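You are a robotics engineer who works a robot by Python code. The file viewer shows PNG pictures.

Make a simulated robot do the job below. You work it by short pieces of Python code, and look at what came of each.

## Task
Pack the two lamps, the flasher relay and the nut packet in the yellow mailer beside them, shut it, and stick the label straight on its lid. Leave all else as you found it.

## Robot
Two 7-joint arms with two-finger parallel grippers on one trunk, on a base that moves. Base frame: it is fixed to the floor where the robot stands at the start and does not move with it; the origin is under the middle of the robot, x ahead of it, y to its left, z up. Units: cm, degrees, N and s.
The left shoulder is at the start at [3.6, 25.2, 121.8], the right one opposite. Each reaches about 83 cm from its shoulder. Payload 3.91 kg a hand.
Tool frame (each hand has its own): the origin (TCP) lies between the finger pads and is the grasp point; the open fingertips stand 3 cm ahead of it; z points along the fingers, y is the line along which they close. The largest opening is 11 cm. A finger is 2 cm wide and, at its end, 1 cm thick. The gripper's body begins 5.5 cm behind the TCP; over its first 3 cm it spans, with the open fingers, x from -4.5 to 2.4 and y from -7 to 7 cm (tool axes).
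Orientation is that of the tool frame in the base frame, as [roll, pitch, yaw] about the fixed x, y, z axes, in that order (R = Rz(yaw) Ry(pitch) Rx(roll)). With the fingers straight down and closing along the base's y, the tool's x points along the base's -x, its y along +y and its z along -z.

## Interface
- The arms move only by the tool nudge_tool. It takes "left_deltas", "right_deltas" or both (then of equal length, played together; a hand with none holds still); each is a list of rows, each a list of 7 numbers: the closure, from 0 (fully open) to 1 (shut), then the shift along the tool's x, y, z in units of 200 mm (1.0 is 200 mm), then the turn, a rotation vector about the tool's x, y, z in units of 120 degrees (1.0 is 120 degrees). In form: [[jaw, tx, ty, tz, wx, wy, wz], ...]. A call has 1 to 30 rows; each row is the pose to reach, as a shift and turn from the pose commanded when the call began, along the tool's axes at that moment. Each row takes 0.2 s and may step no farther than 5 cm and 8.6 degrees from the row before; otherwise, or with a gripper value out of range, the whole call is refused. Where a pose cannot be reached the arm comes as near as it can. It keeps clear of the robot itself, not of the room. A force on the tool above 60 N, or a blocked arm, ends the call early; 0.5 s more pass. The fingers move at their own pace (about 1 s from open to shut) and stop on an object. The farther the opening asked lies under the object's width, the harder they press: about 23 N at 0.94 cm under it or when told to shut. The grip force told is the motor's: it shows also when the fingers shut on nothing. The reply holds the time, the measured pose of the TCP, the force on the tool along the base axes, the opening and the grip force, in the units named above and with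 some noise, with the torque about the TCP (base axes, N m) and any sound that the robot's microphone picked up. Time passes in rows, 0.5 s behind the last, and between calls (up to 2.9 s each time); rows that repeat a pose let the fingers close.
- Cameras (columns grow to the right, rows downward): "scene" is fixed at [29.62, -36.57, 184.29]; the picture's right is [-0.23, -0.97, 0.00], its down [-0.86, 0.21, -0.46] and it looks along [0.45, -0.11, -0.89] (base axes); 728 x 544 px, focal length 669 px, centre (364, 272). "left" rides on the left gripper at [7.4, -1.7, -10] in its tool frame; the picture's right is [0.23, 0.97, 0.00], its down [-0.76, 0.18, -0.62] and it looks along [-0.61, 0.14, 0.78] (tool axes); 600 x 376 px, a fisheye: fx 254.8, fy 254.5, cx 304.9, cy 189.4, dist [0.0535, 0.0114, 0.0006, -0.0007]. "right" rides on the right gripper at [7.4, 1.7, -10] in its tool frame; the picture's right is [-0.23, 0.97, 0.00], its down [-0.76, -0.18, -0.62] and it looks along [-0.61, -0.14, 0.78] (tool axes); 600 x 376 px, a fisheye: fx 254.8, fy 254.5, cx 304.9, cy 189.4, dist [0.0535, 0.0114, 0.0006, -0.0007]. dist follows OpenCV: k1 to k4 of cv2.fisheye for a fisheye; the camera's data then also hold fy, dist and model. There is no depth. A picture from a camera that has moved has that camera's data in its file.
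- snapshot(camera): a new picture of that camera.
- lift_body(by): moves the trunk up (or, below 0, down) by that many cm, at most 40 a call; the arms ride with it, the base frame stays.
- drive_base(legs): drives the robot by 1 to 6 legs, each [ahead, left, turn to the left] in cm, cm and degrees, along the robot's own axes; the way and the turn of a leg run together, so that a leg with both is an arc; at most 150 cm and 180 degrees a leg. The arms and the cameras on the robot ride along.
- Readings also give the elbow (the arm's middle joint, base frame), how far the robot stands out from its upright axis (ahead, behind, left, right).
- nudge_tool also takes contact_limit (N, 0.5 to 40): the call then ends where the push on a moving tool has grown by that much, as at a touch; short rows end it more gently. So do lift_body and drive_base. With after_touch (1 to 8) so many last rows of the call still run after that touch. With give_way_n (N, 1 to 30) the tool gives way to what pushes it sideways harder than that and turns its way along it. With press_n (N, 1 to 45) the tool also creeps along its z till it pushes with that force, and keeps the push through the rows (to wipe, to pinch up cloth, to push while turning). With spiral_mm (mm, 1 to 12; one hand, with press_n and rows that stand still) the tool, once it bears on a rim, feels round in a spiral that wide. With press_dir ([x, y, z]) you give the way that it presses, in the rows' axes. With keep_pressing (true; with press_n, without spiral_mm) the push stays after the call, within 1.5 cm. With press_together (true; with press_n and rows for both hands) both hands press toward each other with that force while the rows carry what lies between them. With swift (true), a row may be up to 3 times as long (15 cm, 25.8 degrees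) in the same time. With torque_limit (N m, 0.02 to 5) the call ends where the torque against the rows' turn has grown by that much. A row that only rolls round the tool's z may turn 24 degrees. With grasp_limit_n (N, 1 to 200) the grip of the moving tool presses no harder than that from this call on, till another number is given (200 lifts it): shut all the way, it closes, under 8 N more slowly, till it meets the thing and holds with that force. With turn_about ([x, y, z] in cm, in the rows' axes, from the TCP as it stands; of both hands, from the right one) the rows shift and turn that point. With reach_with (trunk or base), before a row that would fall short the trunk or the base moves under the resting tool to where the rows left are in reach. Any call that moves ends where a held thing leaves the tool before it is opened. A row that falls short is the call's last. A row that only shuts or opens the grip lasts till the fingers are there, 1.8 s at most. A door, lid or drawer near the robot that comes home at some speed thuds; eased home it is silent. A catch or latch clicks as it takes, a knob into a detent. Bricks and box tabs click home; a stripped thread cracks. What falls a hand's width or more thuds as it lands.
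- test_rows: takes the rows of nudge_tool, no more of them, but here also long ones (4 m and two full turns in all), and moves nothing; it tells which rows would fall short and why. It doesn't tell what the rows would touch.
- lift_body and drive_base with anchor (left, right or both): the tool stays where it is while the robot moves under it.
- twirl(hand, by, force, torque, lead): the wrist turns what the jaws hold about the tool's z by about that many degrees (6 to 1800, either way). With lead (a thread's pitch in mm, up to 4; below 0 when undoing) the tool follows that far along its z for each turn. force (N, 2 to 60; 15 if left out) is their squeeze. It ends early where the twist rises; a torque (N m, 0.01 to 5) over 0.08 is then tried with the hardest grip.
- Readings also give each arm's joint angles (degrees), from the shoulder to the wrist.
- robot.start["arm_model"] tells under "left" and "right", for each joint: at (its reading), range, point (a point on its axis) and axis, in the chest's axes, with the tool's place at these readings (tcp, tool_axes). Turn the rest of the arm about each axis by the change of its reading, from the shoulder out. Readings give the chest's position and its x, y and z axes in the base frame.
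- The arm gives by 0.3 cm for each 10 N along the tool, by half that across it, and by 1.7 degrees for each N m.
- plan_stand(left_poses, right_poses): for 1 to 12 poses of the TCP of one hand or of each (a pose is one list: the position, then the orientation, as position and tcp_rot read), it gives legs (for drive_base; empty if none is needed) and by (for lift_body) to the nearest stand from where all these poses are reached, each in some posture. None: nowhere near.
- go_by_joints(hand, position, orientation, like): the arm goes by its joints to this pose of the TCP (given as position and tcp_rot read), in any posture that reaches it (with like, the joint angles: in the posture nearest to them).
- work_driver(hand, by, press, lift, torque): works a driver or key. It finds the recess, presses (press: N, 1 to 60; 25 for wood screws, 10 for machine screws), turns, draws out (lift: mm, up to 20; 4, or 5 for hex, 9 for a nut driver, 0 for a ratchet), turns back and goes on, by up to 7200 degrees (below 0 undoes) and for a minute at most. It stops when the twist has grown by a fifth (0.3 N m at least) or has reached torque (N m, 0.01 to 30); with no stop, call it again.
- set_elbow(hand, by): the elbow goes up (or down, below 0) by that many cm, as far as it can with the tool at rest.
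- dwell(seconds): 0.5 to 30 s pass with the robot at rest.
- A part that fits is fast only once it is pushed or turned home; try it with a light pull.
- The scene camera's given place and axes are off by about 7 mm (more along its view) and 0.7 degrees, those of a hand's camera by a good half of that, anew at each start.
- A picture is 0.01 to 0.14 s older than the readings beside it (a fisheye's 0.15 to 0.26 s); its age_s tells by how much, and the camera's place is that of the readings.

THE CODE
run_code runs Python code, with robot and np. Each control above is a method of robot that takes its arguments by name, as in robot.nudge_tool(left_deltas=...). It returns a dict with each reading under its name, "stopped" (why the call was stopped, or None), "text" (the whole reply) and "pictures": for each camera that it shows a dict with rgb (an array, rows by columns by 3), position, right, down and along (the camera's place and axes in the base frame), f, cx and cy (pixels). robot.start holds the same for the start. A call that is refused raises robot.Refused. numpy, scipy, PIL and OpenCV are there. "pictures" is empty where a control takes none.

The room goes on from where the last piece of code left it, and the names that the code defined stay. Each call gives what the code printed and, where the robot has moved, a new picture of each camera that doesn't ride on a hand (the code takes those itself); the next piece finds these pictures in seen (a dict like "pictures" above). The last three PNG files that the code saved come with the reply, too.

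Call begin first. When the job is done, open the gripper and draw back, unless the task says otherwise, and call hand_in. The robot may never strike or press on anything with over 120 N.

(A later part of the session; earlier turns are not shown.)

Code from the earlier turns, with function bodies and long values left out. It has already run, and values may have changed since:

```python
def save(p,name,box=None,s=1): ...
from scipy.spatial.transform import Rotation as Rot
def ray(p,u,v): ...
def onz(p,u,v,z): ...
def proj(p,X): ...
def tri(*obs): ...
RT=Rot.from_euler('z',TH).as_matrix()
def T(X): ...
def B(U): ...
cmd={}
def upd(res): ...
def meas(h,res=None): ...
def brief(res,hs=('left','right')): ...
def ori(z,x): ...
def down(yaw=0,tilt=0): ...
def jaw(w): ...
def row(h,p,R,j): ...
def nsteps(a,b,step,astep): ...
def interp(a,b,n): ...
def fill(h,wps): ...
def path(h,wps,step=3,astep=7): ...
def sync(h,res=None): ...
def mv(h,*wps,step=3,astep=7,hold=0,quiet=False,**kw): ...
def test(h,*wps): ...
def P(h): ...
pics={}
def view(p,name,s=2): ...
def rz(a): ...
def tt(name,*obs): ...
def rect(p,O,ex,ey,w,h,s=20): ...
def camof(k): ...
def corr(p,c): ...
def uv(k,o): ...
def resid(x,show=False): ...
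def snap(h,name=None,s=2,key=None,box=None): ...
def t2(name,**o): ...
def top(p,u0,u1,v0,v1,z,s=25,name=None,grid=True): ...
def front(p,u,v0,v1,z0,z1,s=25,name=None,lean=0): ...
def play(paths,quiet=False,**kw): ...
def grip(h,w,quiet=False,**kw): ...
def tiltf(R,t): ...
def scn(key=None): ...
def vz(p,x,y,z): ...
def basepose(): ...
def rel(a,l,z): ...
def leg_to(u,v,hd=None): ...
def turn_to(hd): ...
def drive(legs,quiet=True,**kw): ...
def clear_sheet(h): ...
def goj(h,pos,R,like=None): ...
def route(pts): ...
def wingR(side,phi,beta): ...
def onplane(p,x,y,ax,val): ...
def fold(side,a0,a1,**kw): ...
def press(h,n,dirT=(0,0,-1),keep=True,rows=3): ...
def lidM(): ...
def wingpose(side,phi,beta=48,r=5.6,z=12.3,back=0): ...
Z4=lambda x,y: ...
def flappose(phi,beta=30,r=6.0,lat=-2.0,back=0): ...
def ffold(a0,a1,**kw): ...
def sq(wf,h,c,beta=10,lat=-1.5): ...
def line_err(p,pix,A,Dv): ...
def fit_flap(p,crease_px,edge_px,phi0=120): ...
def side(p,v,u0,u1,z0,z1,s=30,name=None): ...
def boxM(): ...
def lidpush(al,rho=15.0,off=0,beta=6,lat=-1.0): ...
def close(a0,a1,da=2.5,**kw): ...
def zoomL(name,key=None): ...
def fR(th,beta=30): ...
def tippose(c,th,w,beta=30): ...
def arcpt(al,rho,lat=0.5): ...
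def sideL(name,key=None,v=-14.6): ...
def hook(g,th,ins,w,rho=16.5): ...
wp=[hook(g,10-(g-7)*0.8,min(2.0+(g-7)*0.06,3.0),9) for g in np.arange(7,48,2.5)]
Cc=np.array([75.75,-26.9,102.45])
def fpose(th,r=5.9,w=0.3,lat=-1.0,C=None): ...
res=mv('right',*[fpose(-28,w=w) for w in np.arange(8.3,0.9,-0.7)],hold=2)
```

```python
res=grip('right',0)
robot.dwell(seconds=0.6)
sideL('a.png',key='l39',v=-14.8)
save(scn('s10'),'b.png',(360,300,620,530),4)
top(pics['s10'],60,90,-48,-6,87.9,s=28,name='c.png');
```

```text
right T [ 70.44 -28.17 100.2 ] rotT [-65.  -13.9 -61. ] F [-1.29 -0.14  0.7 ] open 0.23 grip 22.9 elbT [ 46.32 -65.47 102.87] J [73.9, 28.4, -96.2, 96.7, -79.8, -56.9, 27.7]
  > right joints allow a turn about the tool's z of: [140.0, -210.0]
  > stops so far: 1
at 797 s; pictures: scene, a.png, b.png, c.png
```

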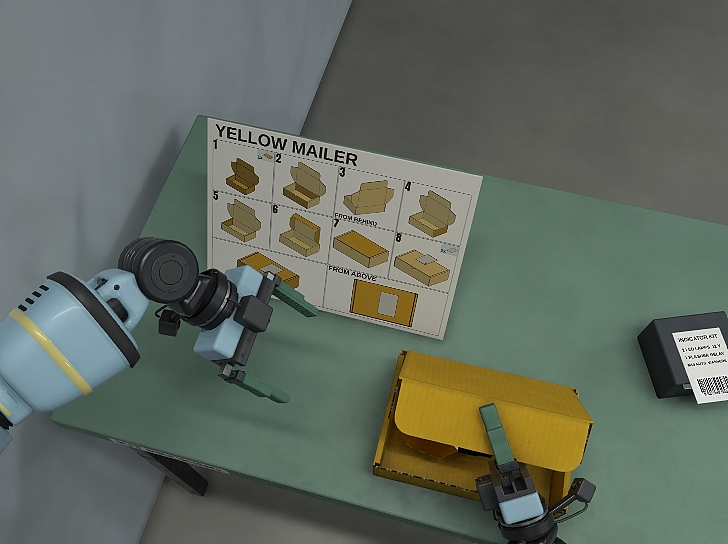

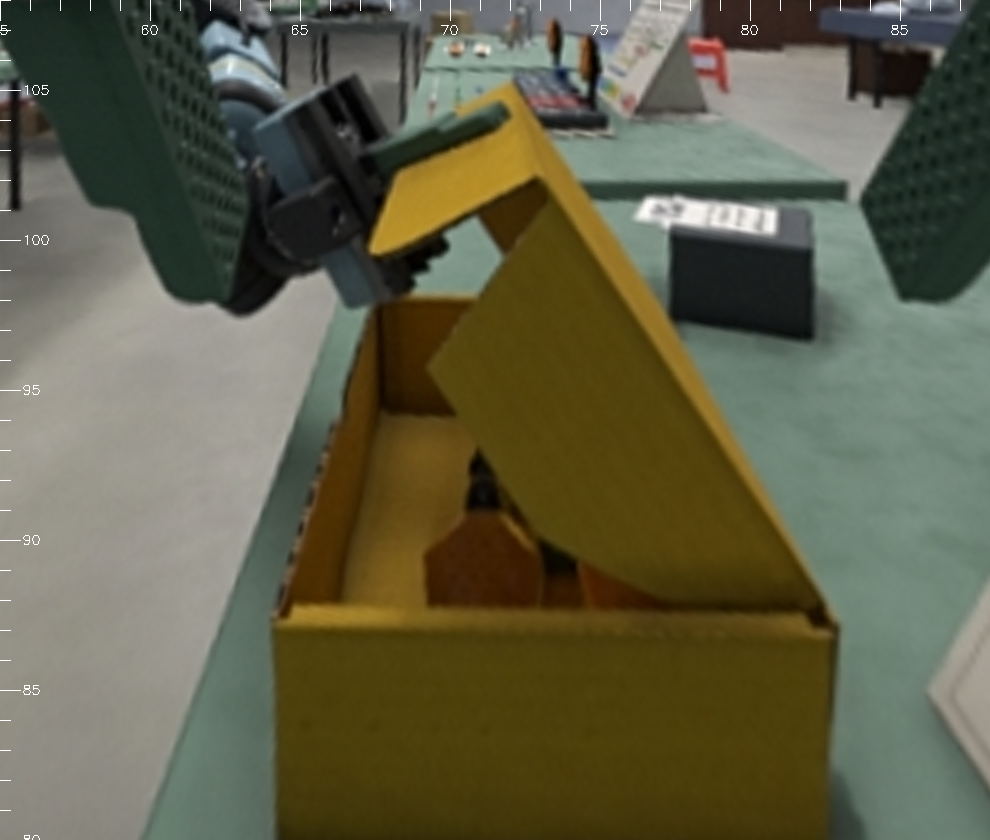

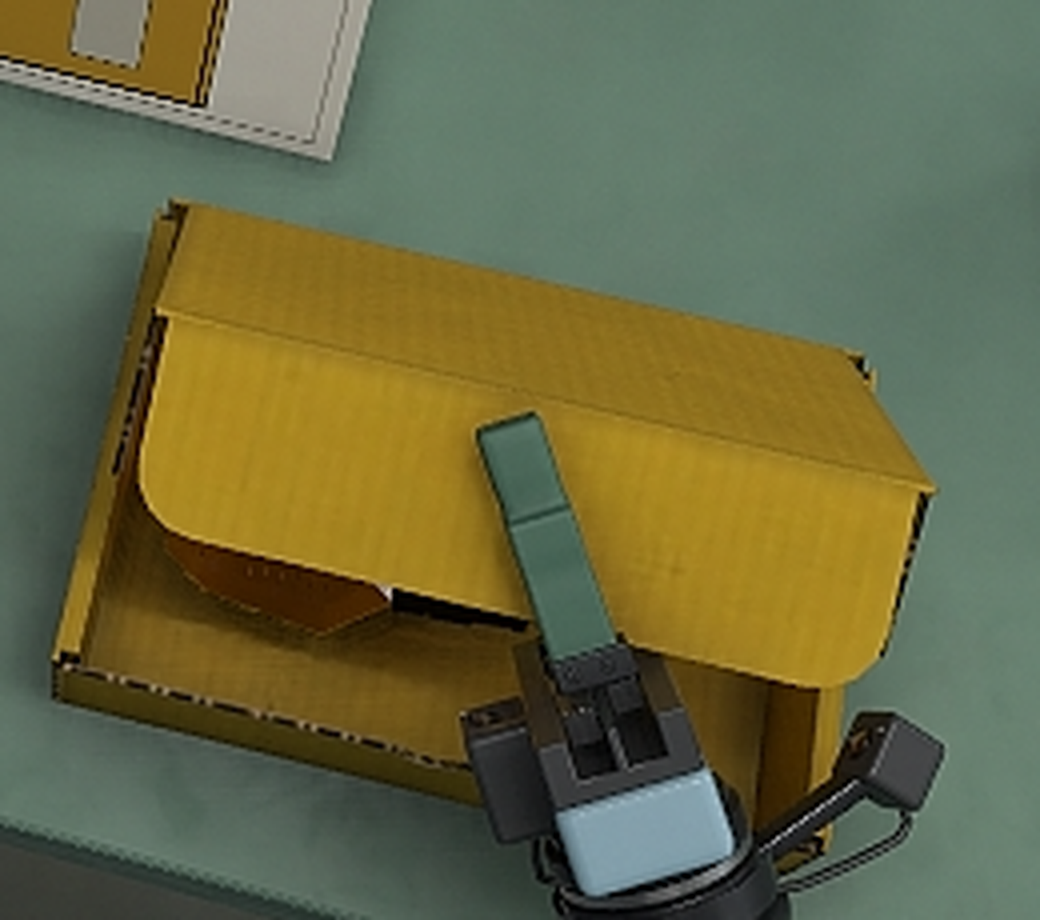

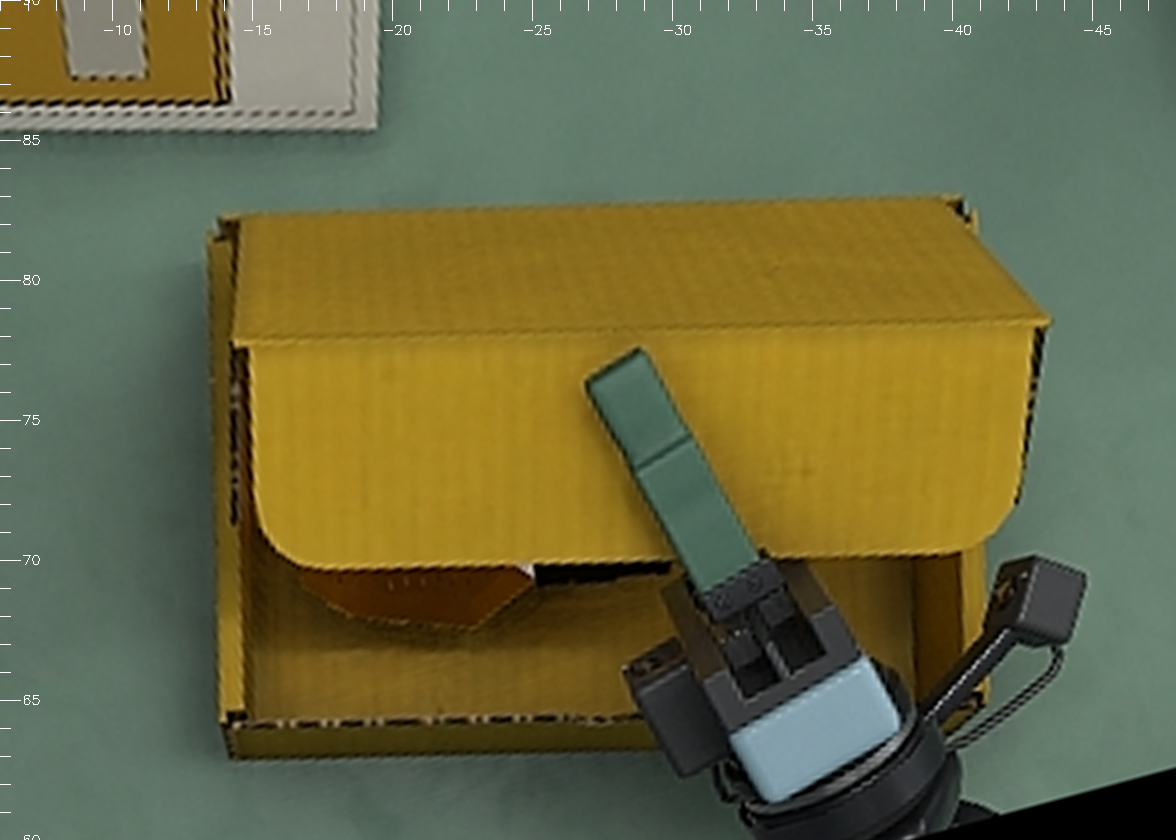

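```python
s10=pics['s10']
a=T(onz(s10,360+155/4,300+313/4,102.05)); b=T(onz(s10,360+936/4,300+489/4,102.05)); print(a,b)
Cc=(a+b)/2+[0,0,-0.08]; BY=float(np.degrees(np.arctan2(b[0]-a[0],a[1]-b[1]))); print(Cc,BY)
p0,R0_=meas('right'); p0=T(p0)
def about(deg,C,p0,R0,shift=(0,0,0)):
    Q=Rot.from_rotvec(np.radians(deg)*boxM()[:,1]).as_matrix()
    return C+Q@(p0-C)+np.array(shift,float),RT@Q@RT.T@R0
print(about(50,Cc,p0,R0_)[0])
test('right',*[about(d,Cc,p0,R0_) for d in (15,30,45,52)])
for d0,d1 in ((0,26),(26,52)):
    res=mv('right',*[about(d,Cc,p0,R0_) for d in np.linspace(d0,d1,8)[1:]],hold=3,quiet=True)
    print(d1,T(res['right_contact_force']),T(res['right_wrist_torque']),res['right_joint angles'])
    if res['bad']: break
sideL('a.png',v=-14.8)
```

```text
[ 72.81 -14.95 102.05] [ 73.6  -39.87 102.05]
[ 73.2  -27.41 101.97] 1.81950802188592
[ 70.08 -28.18 102.97]
every row is in reach
26 [-0.02 -2.06  1.5 ] [ 0.04 -0.07 -0.07] [79.7, 33.3, -92.8, 113.0, -38.4, -50.6, 9.9]
52 [-0.53 -1.54  0.3 ] [ 0.05 -0.1  -0.07] [94.0, 34.1, -94.0, 117.6, 5.8, -50.9, 2.3]
at 801 s; pictures: scene, a.png
```

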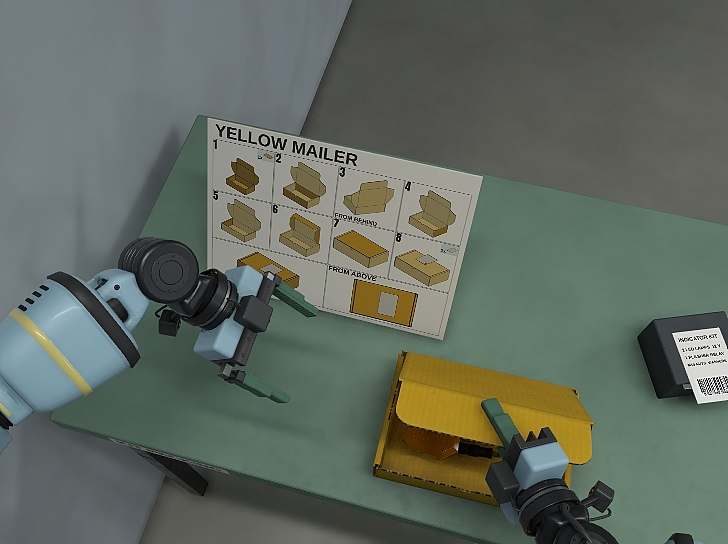

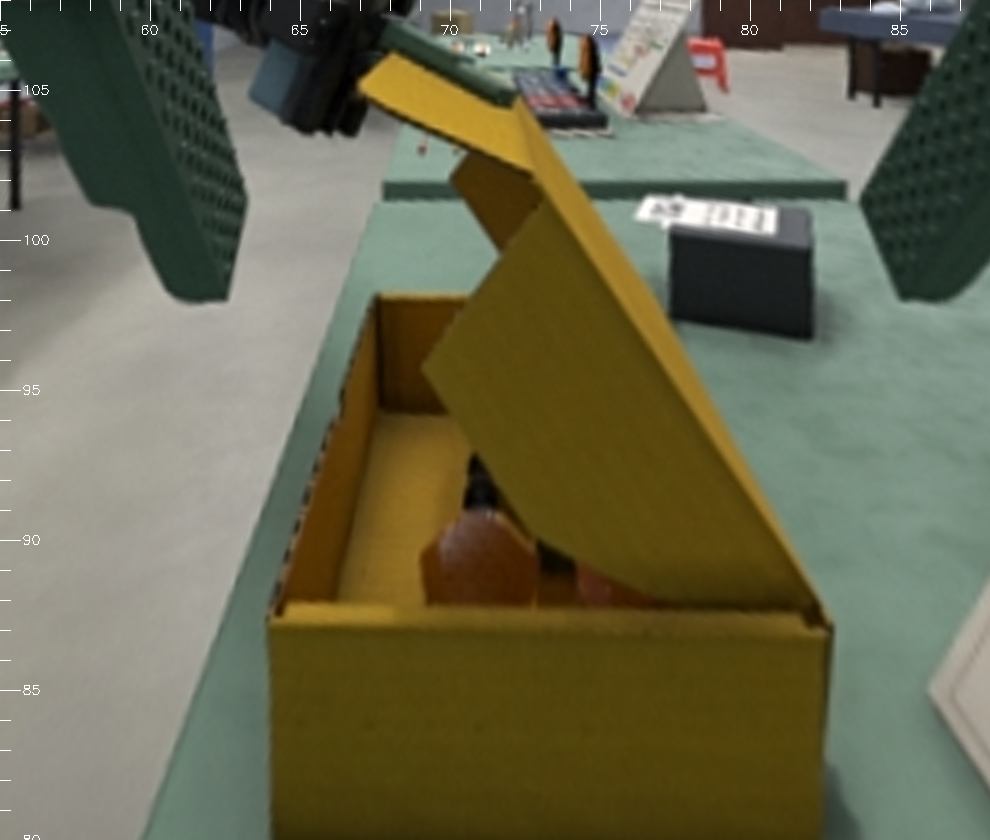

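```python
res=mv('right',*[about(d,Cc,p0,R0_) for d in np.linspace(52,30,6)[1:]],hold=1,quiet=True)
HB=np.array([82.2,-27.0,87.9])
p1,R1=about(30,Cc,p0,R0_)
res=mv('right',*[about(d,HB,p1,R1) for d in np.linspace(0,-15,6)[1:]],hold=2)
res=grip('right',6.5)
res=mv('left',([70,0,101],down(-90,42)),hold=2,quiet=True)
sideL('a.png',v=-14.8); snap('right','b.png')
```

```text
right T [ 66.88 -28.13  98.14] rotT [-78.2  -6.8 -58.4] F [-2.75 -0.81  2.4 ] open 0.23 grip 23.3 elbT [ 44.68 -67.56 102.06] J [70.5, 32.3, -94.4, 109.1, -62.7, -53.9, 16.5]
  > right joints allow a turn about the tool's z of: [330.0, -220.0]
  > stops so far: 1
right T [ 66.82 -28.13  98.09] rotT [-78.2  -6.8 -58.4] F [-0.03 -0.36 -0.6 ] open 6.48 grip 0.0 elbT [ 44.99 -67.58 101.96] J [70.4, 32.1, -94.3, 108.8, -62.9, -53.9, 16.6]
  > right joints allow a turn about the tool's z of: [330.0, -220.0]
  > stops so far: 1
at 806 s; pictures: scene, a.png, b.png
```

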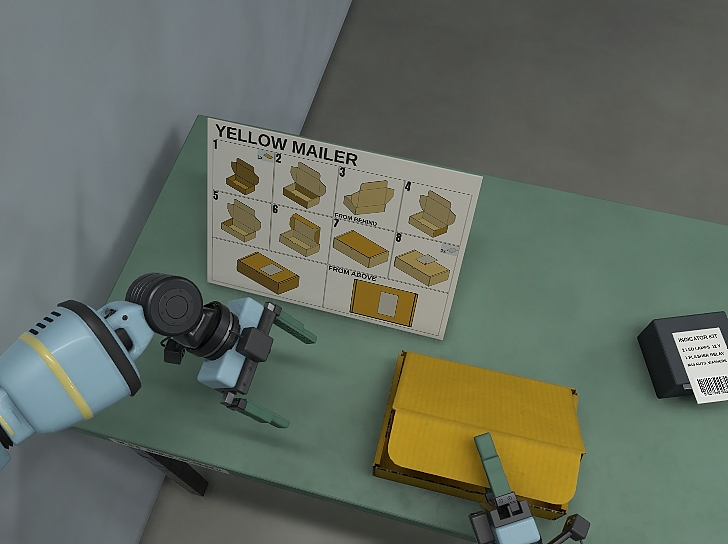

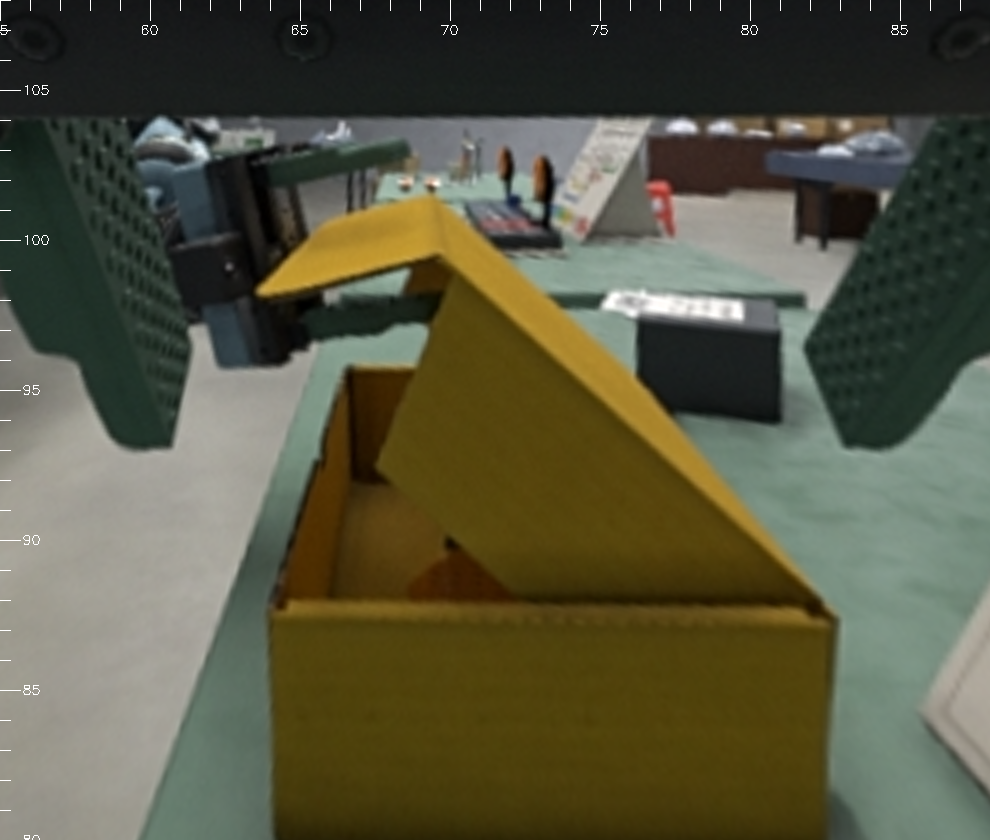

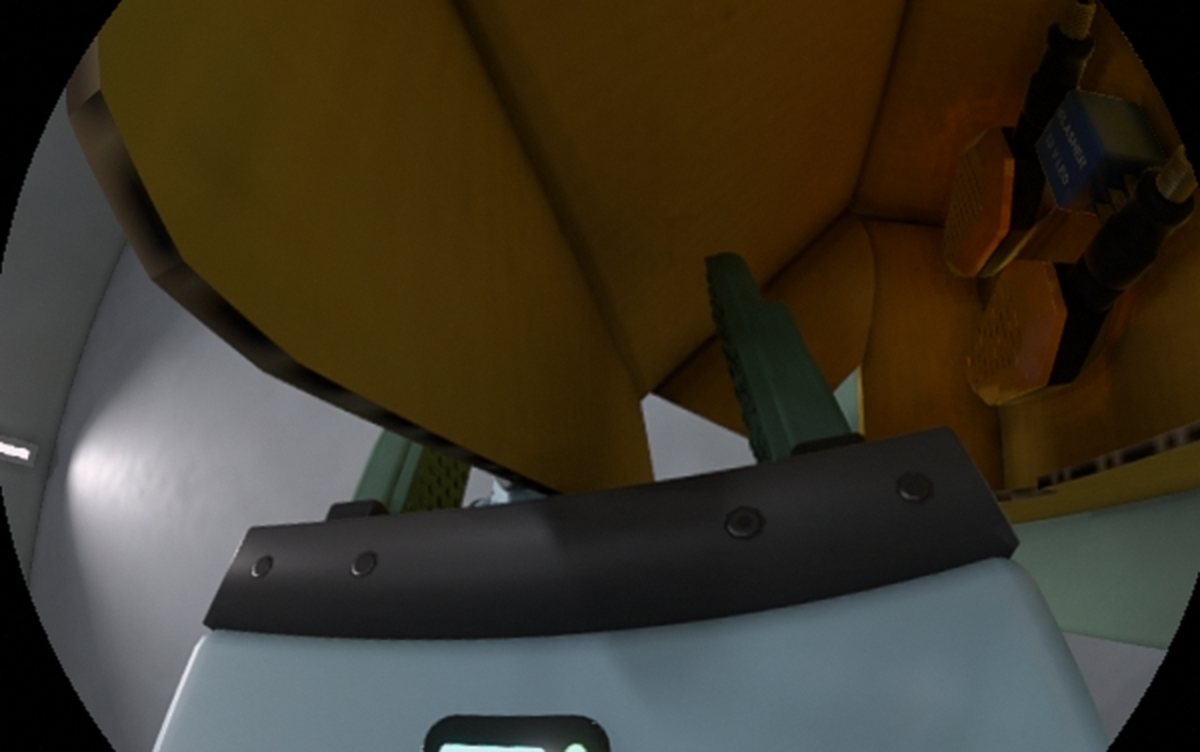

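```python
res=mv('right',(P('right')+[-7.5,-2,-1.2],),step=1,hold=2)
sideL('a.png',key='l40',v=-14.8)
top(scn('s11'),60,90,-48,-6,87.9,s=28,name='c.png');
```

```text
right T [ 59.42 -30.29  96.85] rotT [-78.2  -6.8 -58.4] F [ 0.27 -0.08  0.4 ] open 6.48 grip 0.0 elbT [ 41.7  -70.08 100.97] J [65.0, 37.6, -99.0, 119.7, -68.4, -60.9, 12.6]
  > right joints allow a turn about the tool's z of: [340.0, -200.0]
  > stops so far: 1
at 808 s; pictures: scene, a.png, c.png
```

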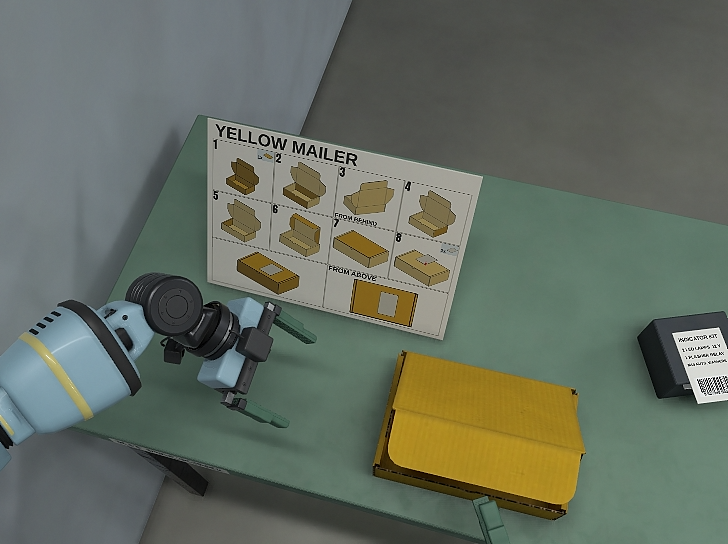

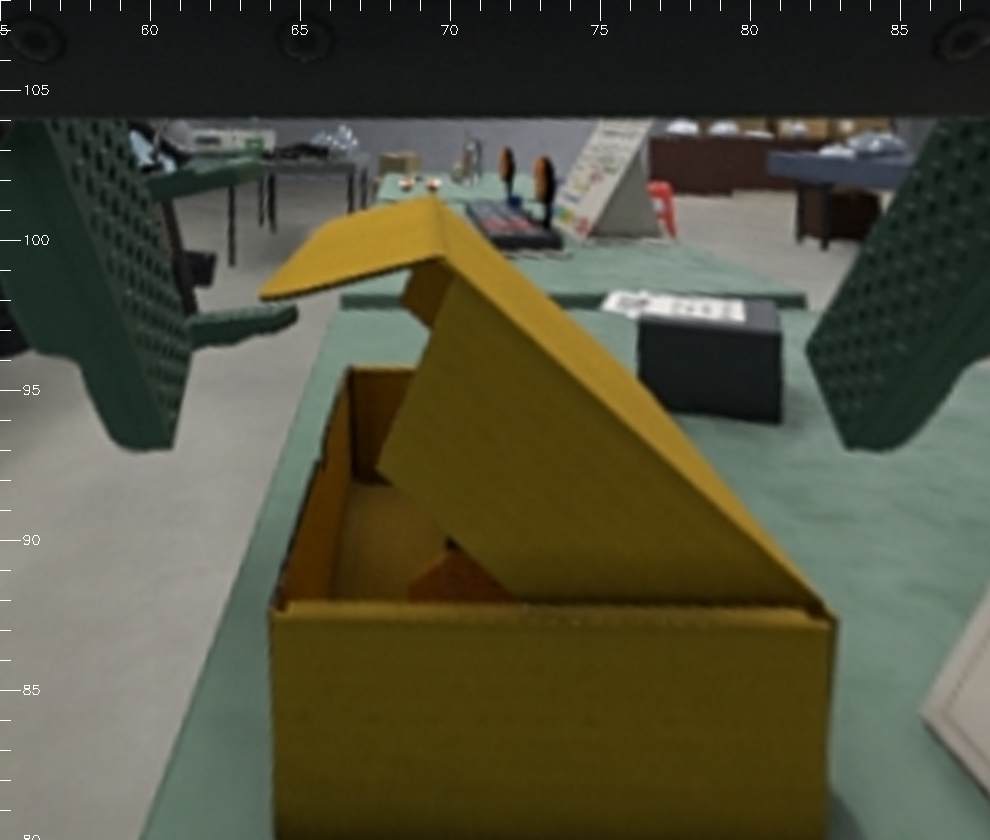

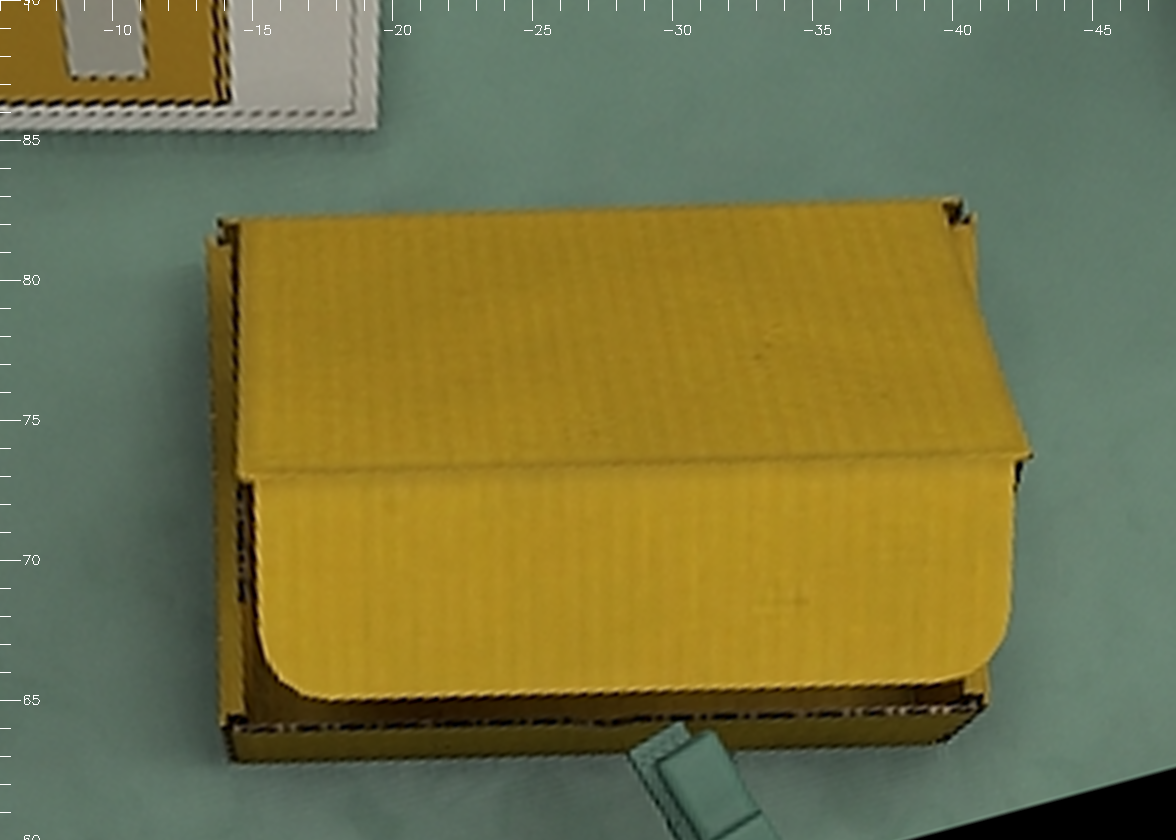

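```python
HB=np.array([82.35,-27.1,87.9]); BY=1.6
res=mv('right',([56,-33,101],fR(15)),([55,-34,108],fR(50),6),step=2,quiet=True)
res=mv('left',([66,0,108],down(-110,30),0),quiet=True)
res=drive([leg_to(23.5,-26.9)],quiet=False)
lb=np.radians(20); RB=ori(boxM()@[0,-np.sin(lb),-np.cos(lb)],boxM()@[1,0,0])
test('left',([80,-12,106],RB),([84.7,-22,98],RB),([84.7,-23.6,88.6],RB),([83.5,-23.6,88.6],RB))
def guide(al,ph,r=3.3,off=0,w=6,lat=1.6):
    a=np.radians(al);t=np.radians(al-ph)
    c=16.85*np.array([-np.cos(a),0,np.sin(a)])+r*np.array([-np.cos(t),0,np.sin(t)])+(0.15+off)*np.array([np.sin(t),0,np.cos(t)])
    return tippose(HB+boxM()@(c+[0,lat,0]),max(15,min(65,90+al-ph)),w)
test('right',guide(43,56,off=3),guide(43,56),guide(32,66),guide(30,85),guide(27,103),guide(16.5,103),guide(16.5,103,off=3))
```

```text
right OFF by 6.73 33.5
right T [ 55.91 -32.99 101.41] rotT [-104.4    8.1  -59.5] F [0.35 0.19 0.1 ] open 5.97 grip 0.2 elbT [ 42.73 -73.51 106.08] J [74.4, 45.2, -93.5, 143.9, -19.7, -67.5, -1.3]
  > right hand out of reach, approached as far as the arm can: row 6 (row 6: joint 4 at its end (1 is at the shoulder); short by 1.2 cm and 6.0 degrees)
  > right joints allow a turn about the tool's z of: [260.0, -220.0]
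  > stops so far: 1
left T [ 72.03   0.1  108.1 ] rotT [179.9  29.7  69.7] F [-0.52 -0.51 -0.8 ] open 0.01 grip 17.9 elbT [ 48.16  23.85 125.64] J [124.6, 55.5, -105.3, 91.6, 127.7, -80.6, -78.5]
right T [ 61.97 -32.92 101.32] rotT [-104.4    8.1  -59.4] F [-0.14  0.26  1.  ] open 5.97 grip 0.3 elbT [ 48.57 -73.35 106.39] J [74.7, 45.1, -93.3, 144.3, -19.4, -67.8, -1.5]
  > stops so far: 1
baseT [ 23.6 -26.8] 0.10000000000000142 [57.3, 28.0, 58.3, 53.2]
every row is in reach
every row is in reach
at 815 s; pictures: scene
```

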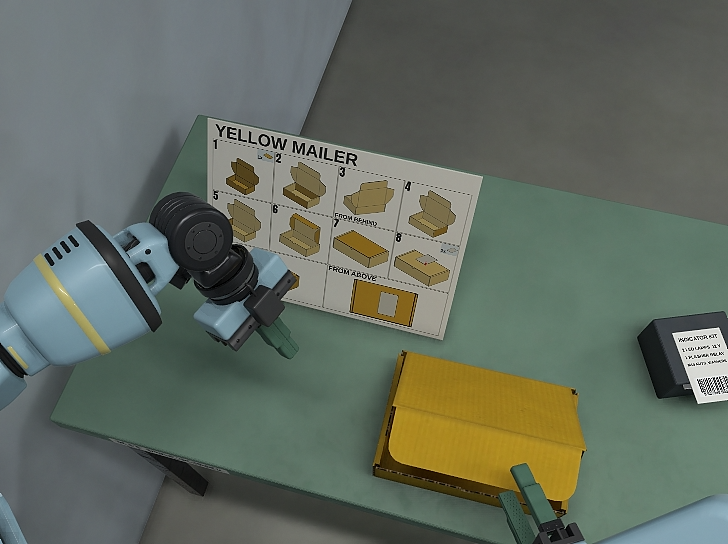

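```python
import inspect
print(RB, HB, BY)
print(P('left'),P('right'))
```

```text
[[ 0.89 -0.43 -0.16]
 [-0.45 -0.84 -0.3 ]
 [-0.    0.34 -0.94]] [ 82.35 -27.1   87.9 ] 1.6
[ 72.03   0.1  108.1 ] [ 61.97 -32.92 101.32]
at 815 s; pictures: none, as the robot has not moved
```

```python
p=scn('s0'); save(p,'a.png',s=2)
sideL('b.png',key='L0')
p=snap('right',key='R0'); save(p,'c.png',s=2)
for a in [(43,56),(32,66),(30,85),(27,103),(16.5,103)]:
    g=guide(*a); print(a,g[0])
```

```text
(43, 56) [ 68.17 -26.53 102.87]
(32, 66) [ 65.97 -26.59  99.35]
(30, 85) [ 64.9  -26.62  97.94]
(27, 103) [ 64.16 -26.64  96.08]
(16.5, 103) [ 63.61 -26.66  93.1 ]
at 815 s; pictures: a.png, b.png, c.png
```

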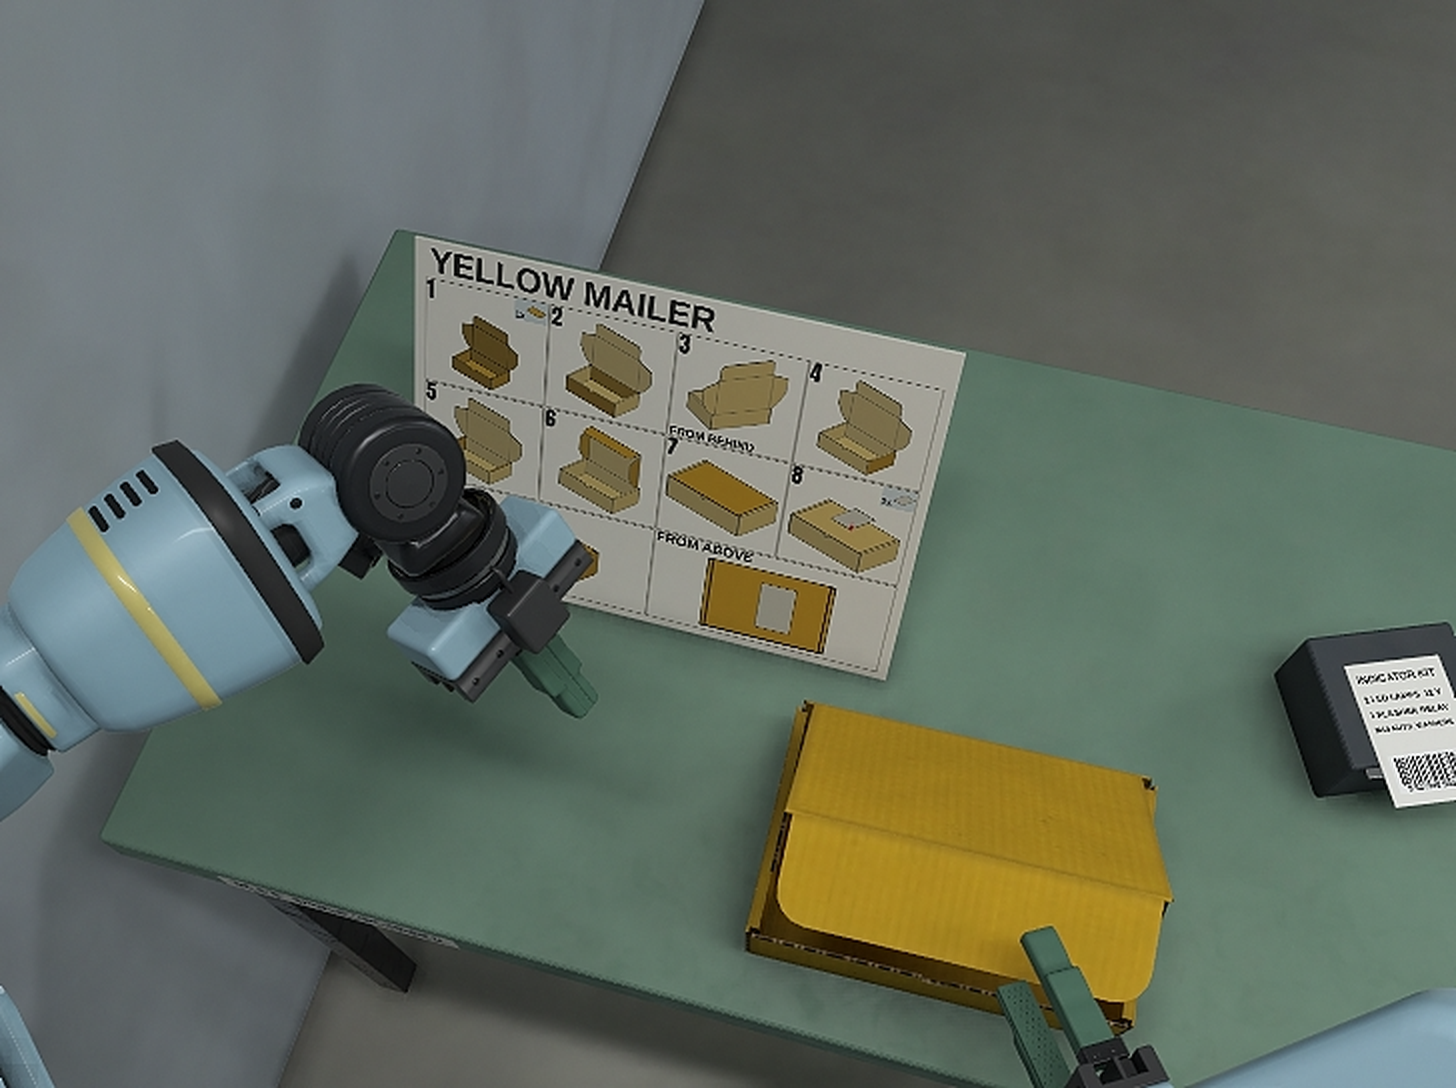

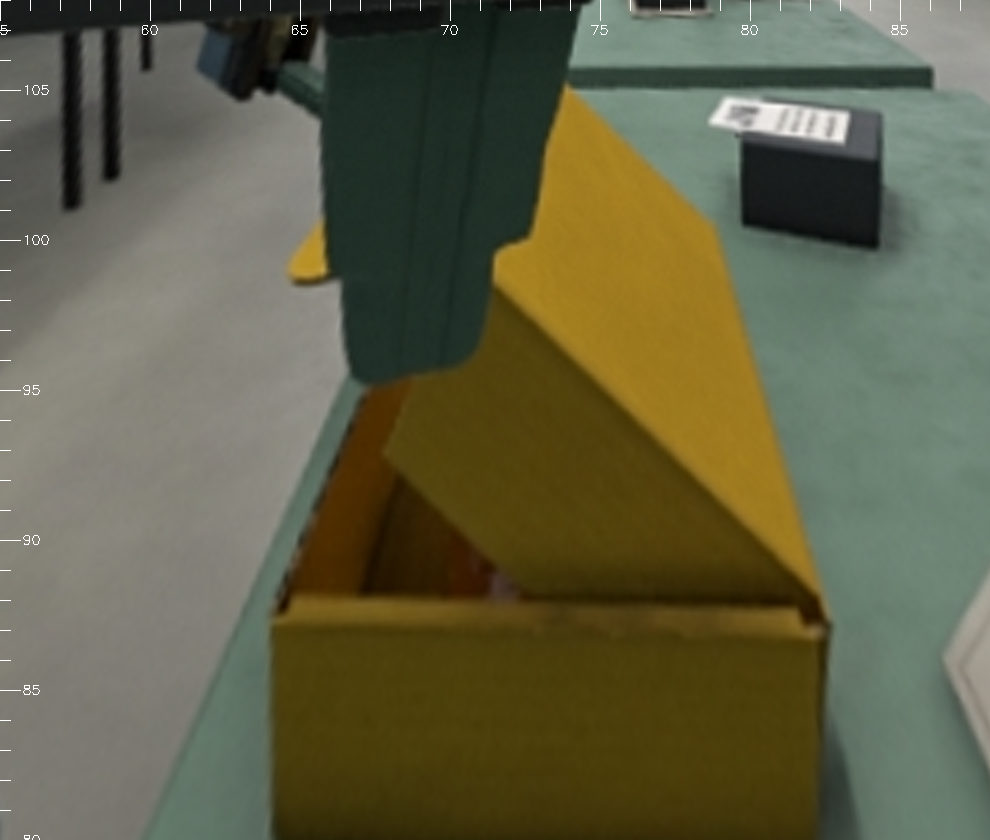

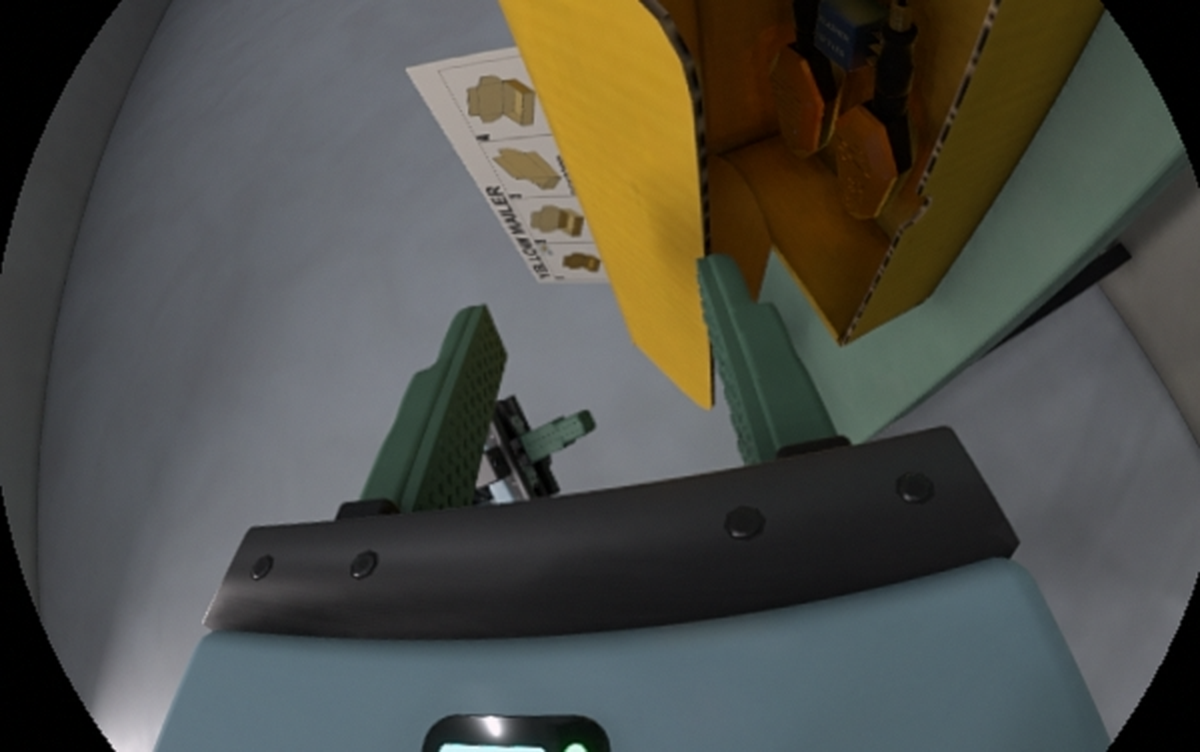

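```python
r=mv('right',([61.5,-32.9,104.5],cmd['right'][1],6),guide(43,56,off=3),step=2,astep=5)
print(r['bad'])
r=mv('left',([80,-12,106],RB),([84.7,-22,98],RB),([84.7,-23.6,92],RB),step=2.5)
print(r['bad'])
p=scn('s0'); save(p,'a.png',box=(300,280,728,544),s=3)
p=snap('right',key='R0'); save(p,'c.png',s=2)
p=snap('left',key='L0'); save(p,'b.png',s=2)
```

```text
right OFF by 9.56 48.6
right T [ 61.97 -32.94 101.32] rotT [-104.4    8.   -59.5] F [-0.64  0.34  0.2 ] open 5.97 grip 0.0 elbT [ 48.57 -73.35 106.39] J [74.7, 45.1, -93.3, 144.3, -19.4, -67.9, -1.5]
  > right hand out of reach, approached as far as the arm can: row 1 (row 1: joint 4 at its end (1 is at the shoulder); short by 1.7 cm and 0.0 degrees)
  > right joints allow a turn about the tool's z of: [0.0, 0.0]
  > stops so far: 1
True
left T [ 84.72 -23.36  91.96] rotT [160.1  -0.2   1.7] F [ 0.34  0.41 -0.4 ] open 0.01 grip 18.1 elbT [ 60.46   1.42 116.62] J [103.2, 10.6, -101.1, 53.9, 108.1, -63.3, -140.1]
  > left joints allow a turn about the tool's z of: [30.0, -330.0]
  > stops so far: 1
False
at 820 s; pictures: scene, a.png, c.png, b.png
```

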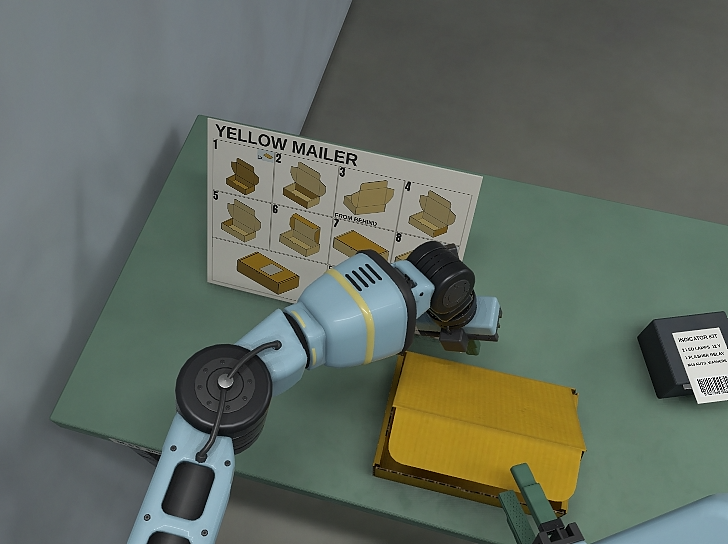

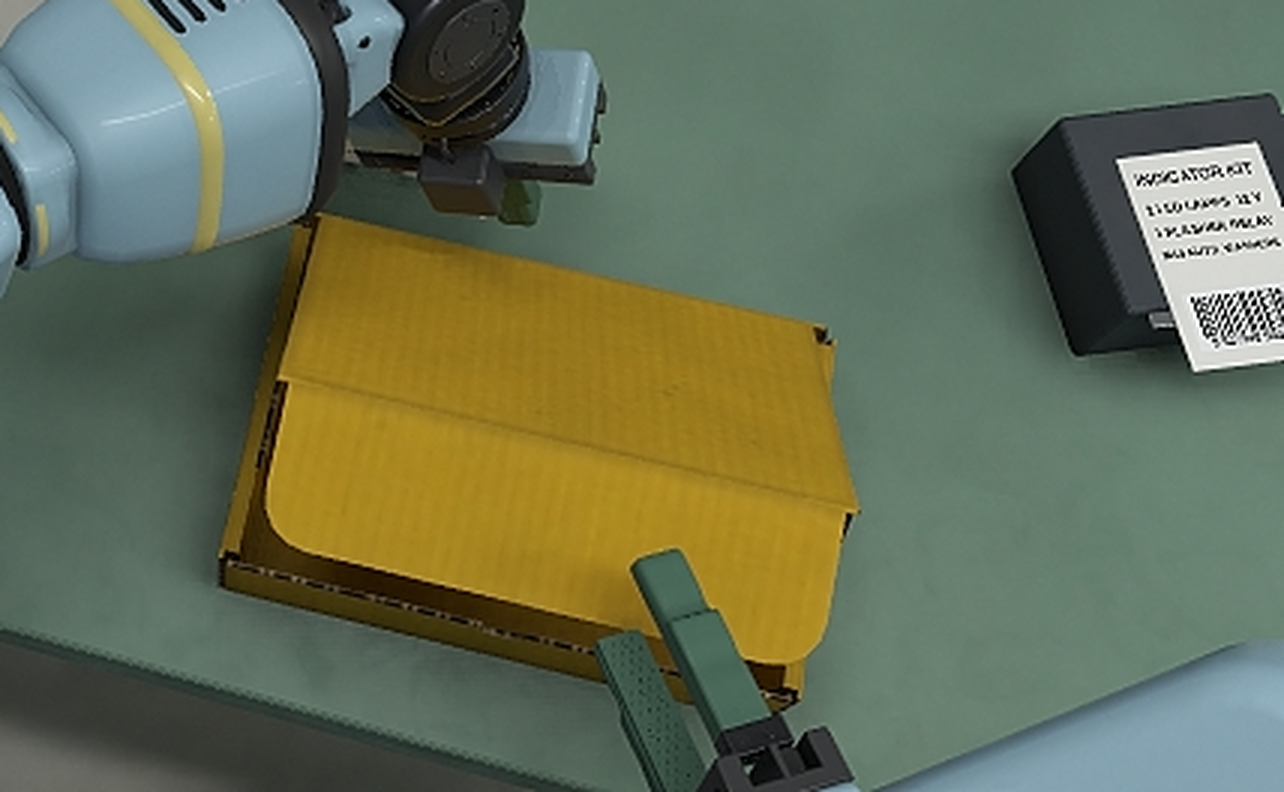

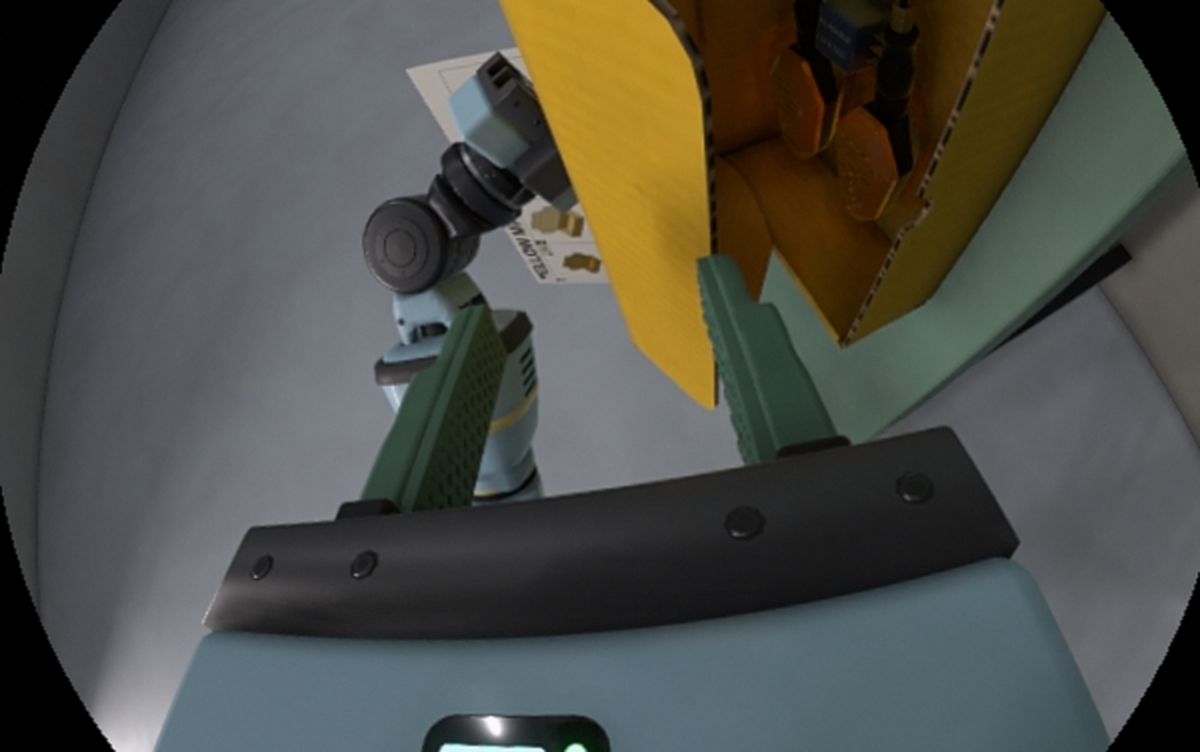

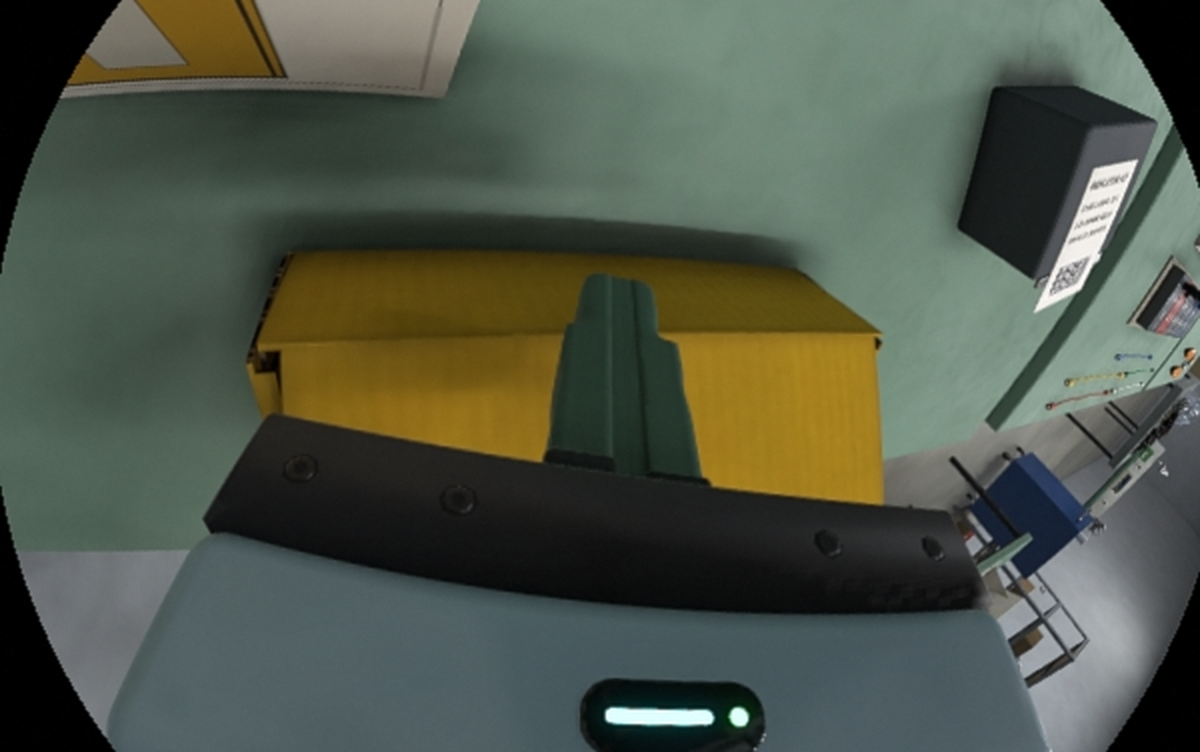

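```python
sync('right')
p0,R0=meas('right')[:2]
tip=T(p0+R0@np.array([1,3,3.0])); print(tip, T(p0+R0@np.array([-1,4,3.0])))
w1=tippose(tip+[0,0.7,1.0],27,6); w2=tippose(tip+[0.5,2,2.5],42,6)
print(w1[0],w2[0])
test('right',w1,w2,guide(43,56,off=3))
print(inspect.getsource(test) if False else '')
```

```text
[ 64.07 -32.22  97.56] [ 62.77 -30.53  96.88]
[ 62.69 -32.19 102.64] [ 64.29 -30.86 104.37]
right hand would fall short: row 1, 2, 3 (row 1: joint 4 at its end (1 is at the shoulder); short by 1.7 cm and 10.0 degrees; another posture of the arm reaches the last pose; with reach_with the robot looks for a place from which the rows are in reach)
at 820 s; pictures: scene
```

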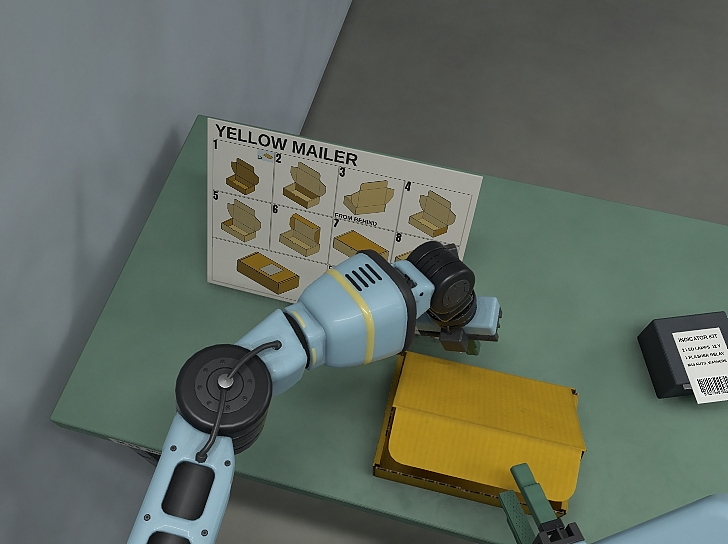

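```python
def shoulder(h,res):
    c=np.array(res['chest_position'] if 'chest_position' in res else res['chest position']); A=np.array(res['chest_axes'] if 'chest_axes' in res else res['chest axes'])
    return T(c+A.T@np.array([2,25.2 if h=='left' else -25.2,0]))
print([k for k in r.keys()])
sh=shoulder('right',r); print(sh, shoulder('left',r))
def wr(wp): return np.array(wp[0])-19*T(wp[1][:,2])
for wp in [(P('right'),R0),w1,w2,guide(43,56,off=3),guide(43,56),guide(32,66),guide(30,85),guide(27,103),guide(16.5,103),guide(16.5,103,off=3)]:
    print(wr(wp), np.linalg.norm(wr(wp)-sh))
print(np.linalg.norm(wr(([83.5,-23.6,88.6],RB))-shoulder('left',r)))
```

```text
['stopped', 'text', 't', 'left_position', 'left_tcp_rot', 'left_contact_force', 'left_wrist_torque', 'left_opening', 'left_grip_force', 'left_joint angles', 'left_elbow', 'right_position', 'right_tcp_rot', 'right_contact_force', 'right_wrist_torque', 'right_opening', 'right_grip_force', 'right_joint angles', 'right_elbow', "left joints allow a turn about the tool's z of", 'trunk travel left (down, up)', 'robot x, y, heading', 'stands out', 'chest position', 'chest axes', 'stops so far', 'pictures', 'bad']
[ 27.64 -52.17 120.5 ] [ 27.63  -1.77 120.49]
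[ 46.46 -42.84 106.  ] 25.523063027517505
[ 48.3  -42.1  110.11] 25.21949142896612
[ 52.33 -40.7  115.38] 27.705084584944462
[ 60.81 -36.24 120.71] 36.79651027054812
[ 61.48 -36.22 117.78] 37.51141506913347
[ 57.04 -36.34 113.  ] 34.225961958327595
[ 51.7  -36.49 107.38] 31.56979410229266
[ 48.53 -36.58 100.34] 32.952782232664035
[ 47.98 -36.6   97.36] 34.523560251932395
[ 44.99 -36.68  97.54] 32.67995001274593
59.44147353668774
at 820 s; pictures: none, as the robot has not moved
```

```python
w0=tippose(tip+[-0.8,6,0],15,6); w1=tippose(tip+[-0.8,6.5,1.5],27,6); w2=tippose(tip+[0,6.5,3.5],42,6)
for wp in [w0,w1,w2]: print(wp[0],np.linalg.norm(wr(wp)-sh))
test('right',w0,w1,w2,guide(43,56,off=3))
r=mv('right',w0,w1,w2,guide(43,56,off=3),step=2,astep=5,hold=1)
p=scn('s0'); save(p,'a.png',box=(300,280,728,544),s=3)
p=snap('right',key='R0'); save(p,'c.png',s=2)
```

```text
[ 61.07 -26.92 101.26] 27.854831679684967
[ 61.89 -26.39 103.14] 27.274922057063293
[ 63.79 -26.36 105.37] 29.2805764219321
every row is in reach
right T [ 67.69 -26.59 105.97] rotT [-152.    27.4  -74.9] F [-0.11  0.62  0.2 ] open 5.97 grip 0.1 elbT [ 57.08 -65.48 111.31] J [89.3, 28.2, -68.3, 120.7, 61.2, -75.7, -11.2]
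  > right joints allow a turn about the tool's z of: [220.0, -270.0]
  > stops so far: 1
at 823 s; pictures: scene, a.png, c.png
```

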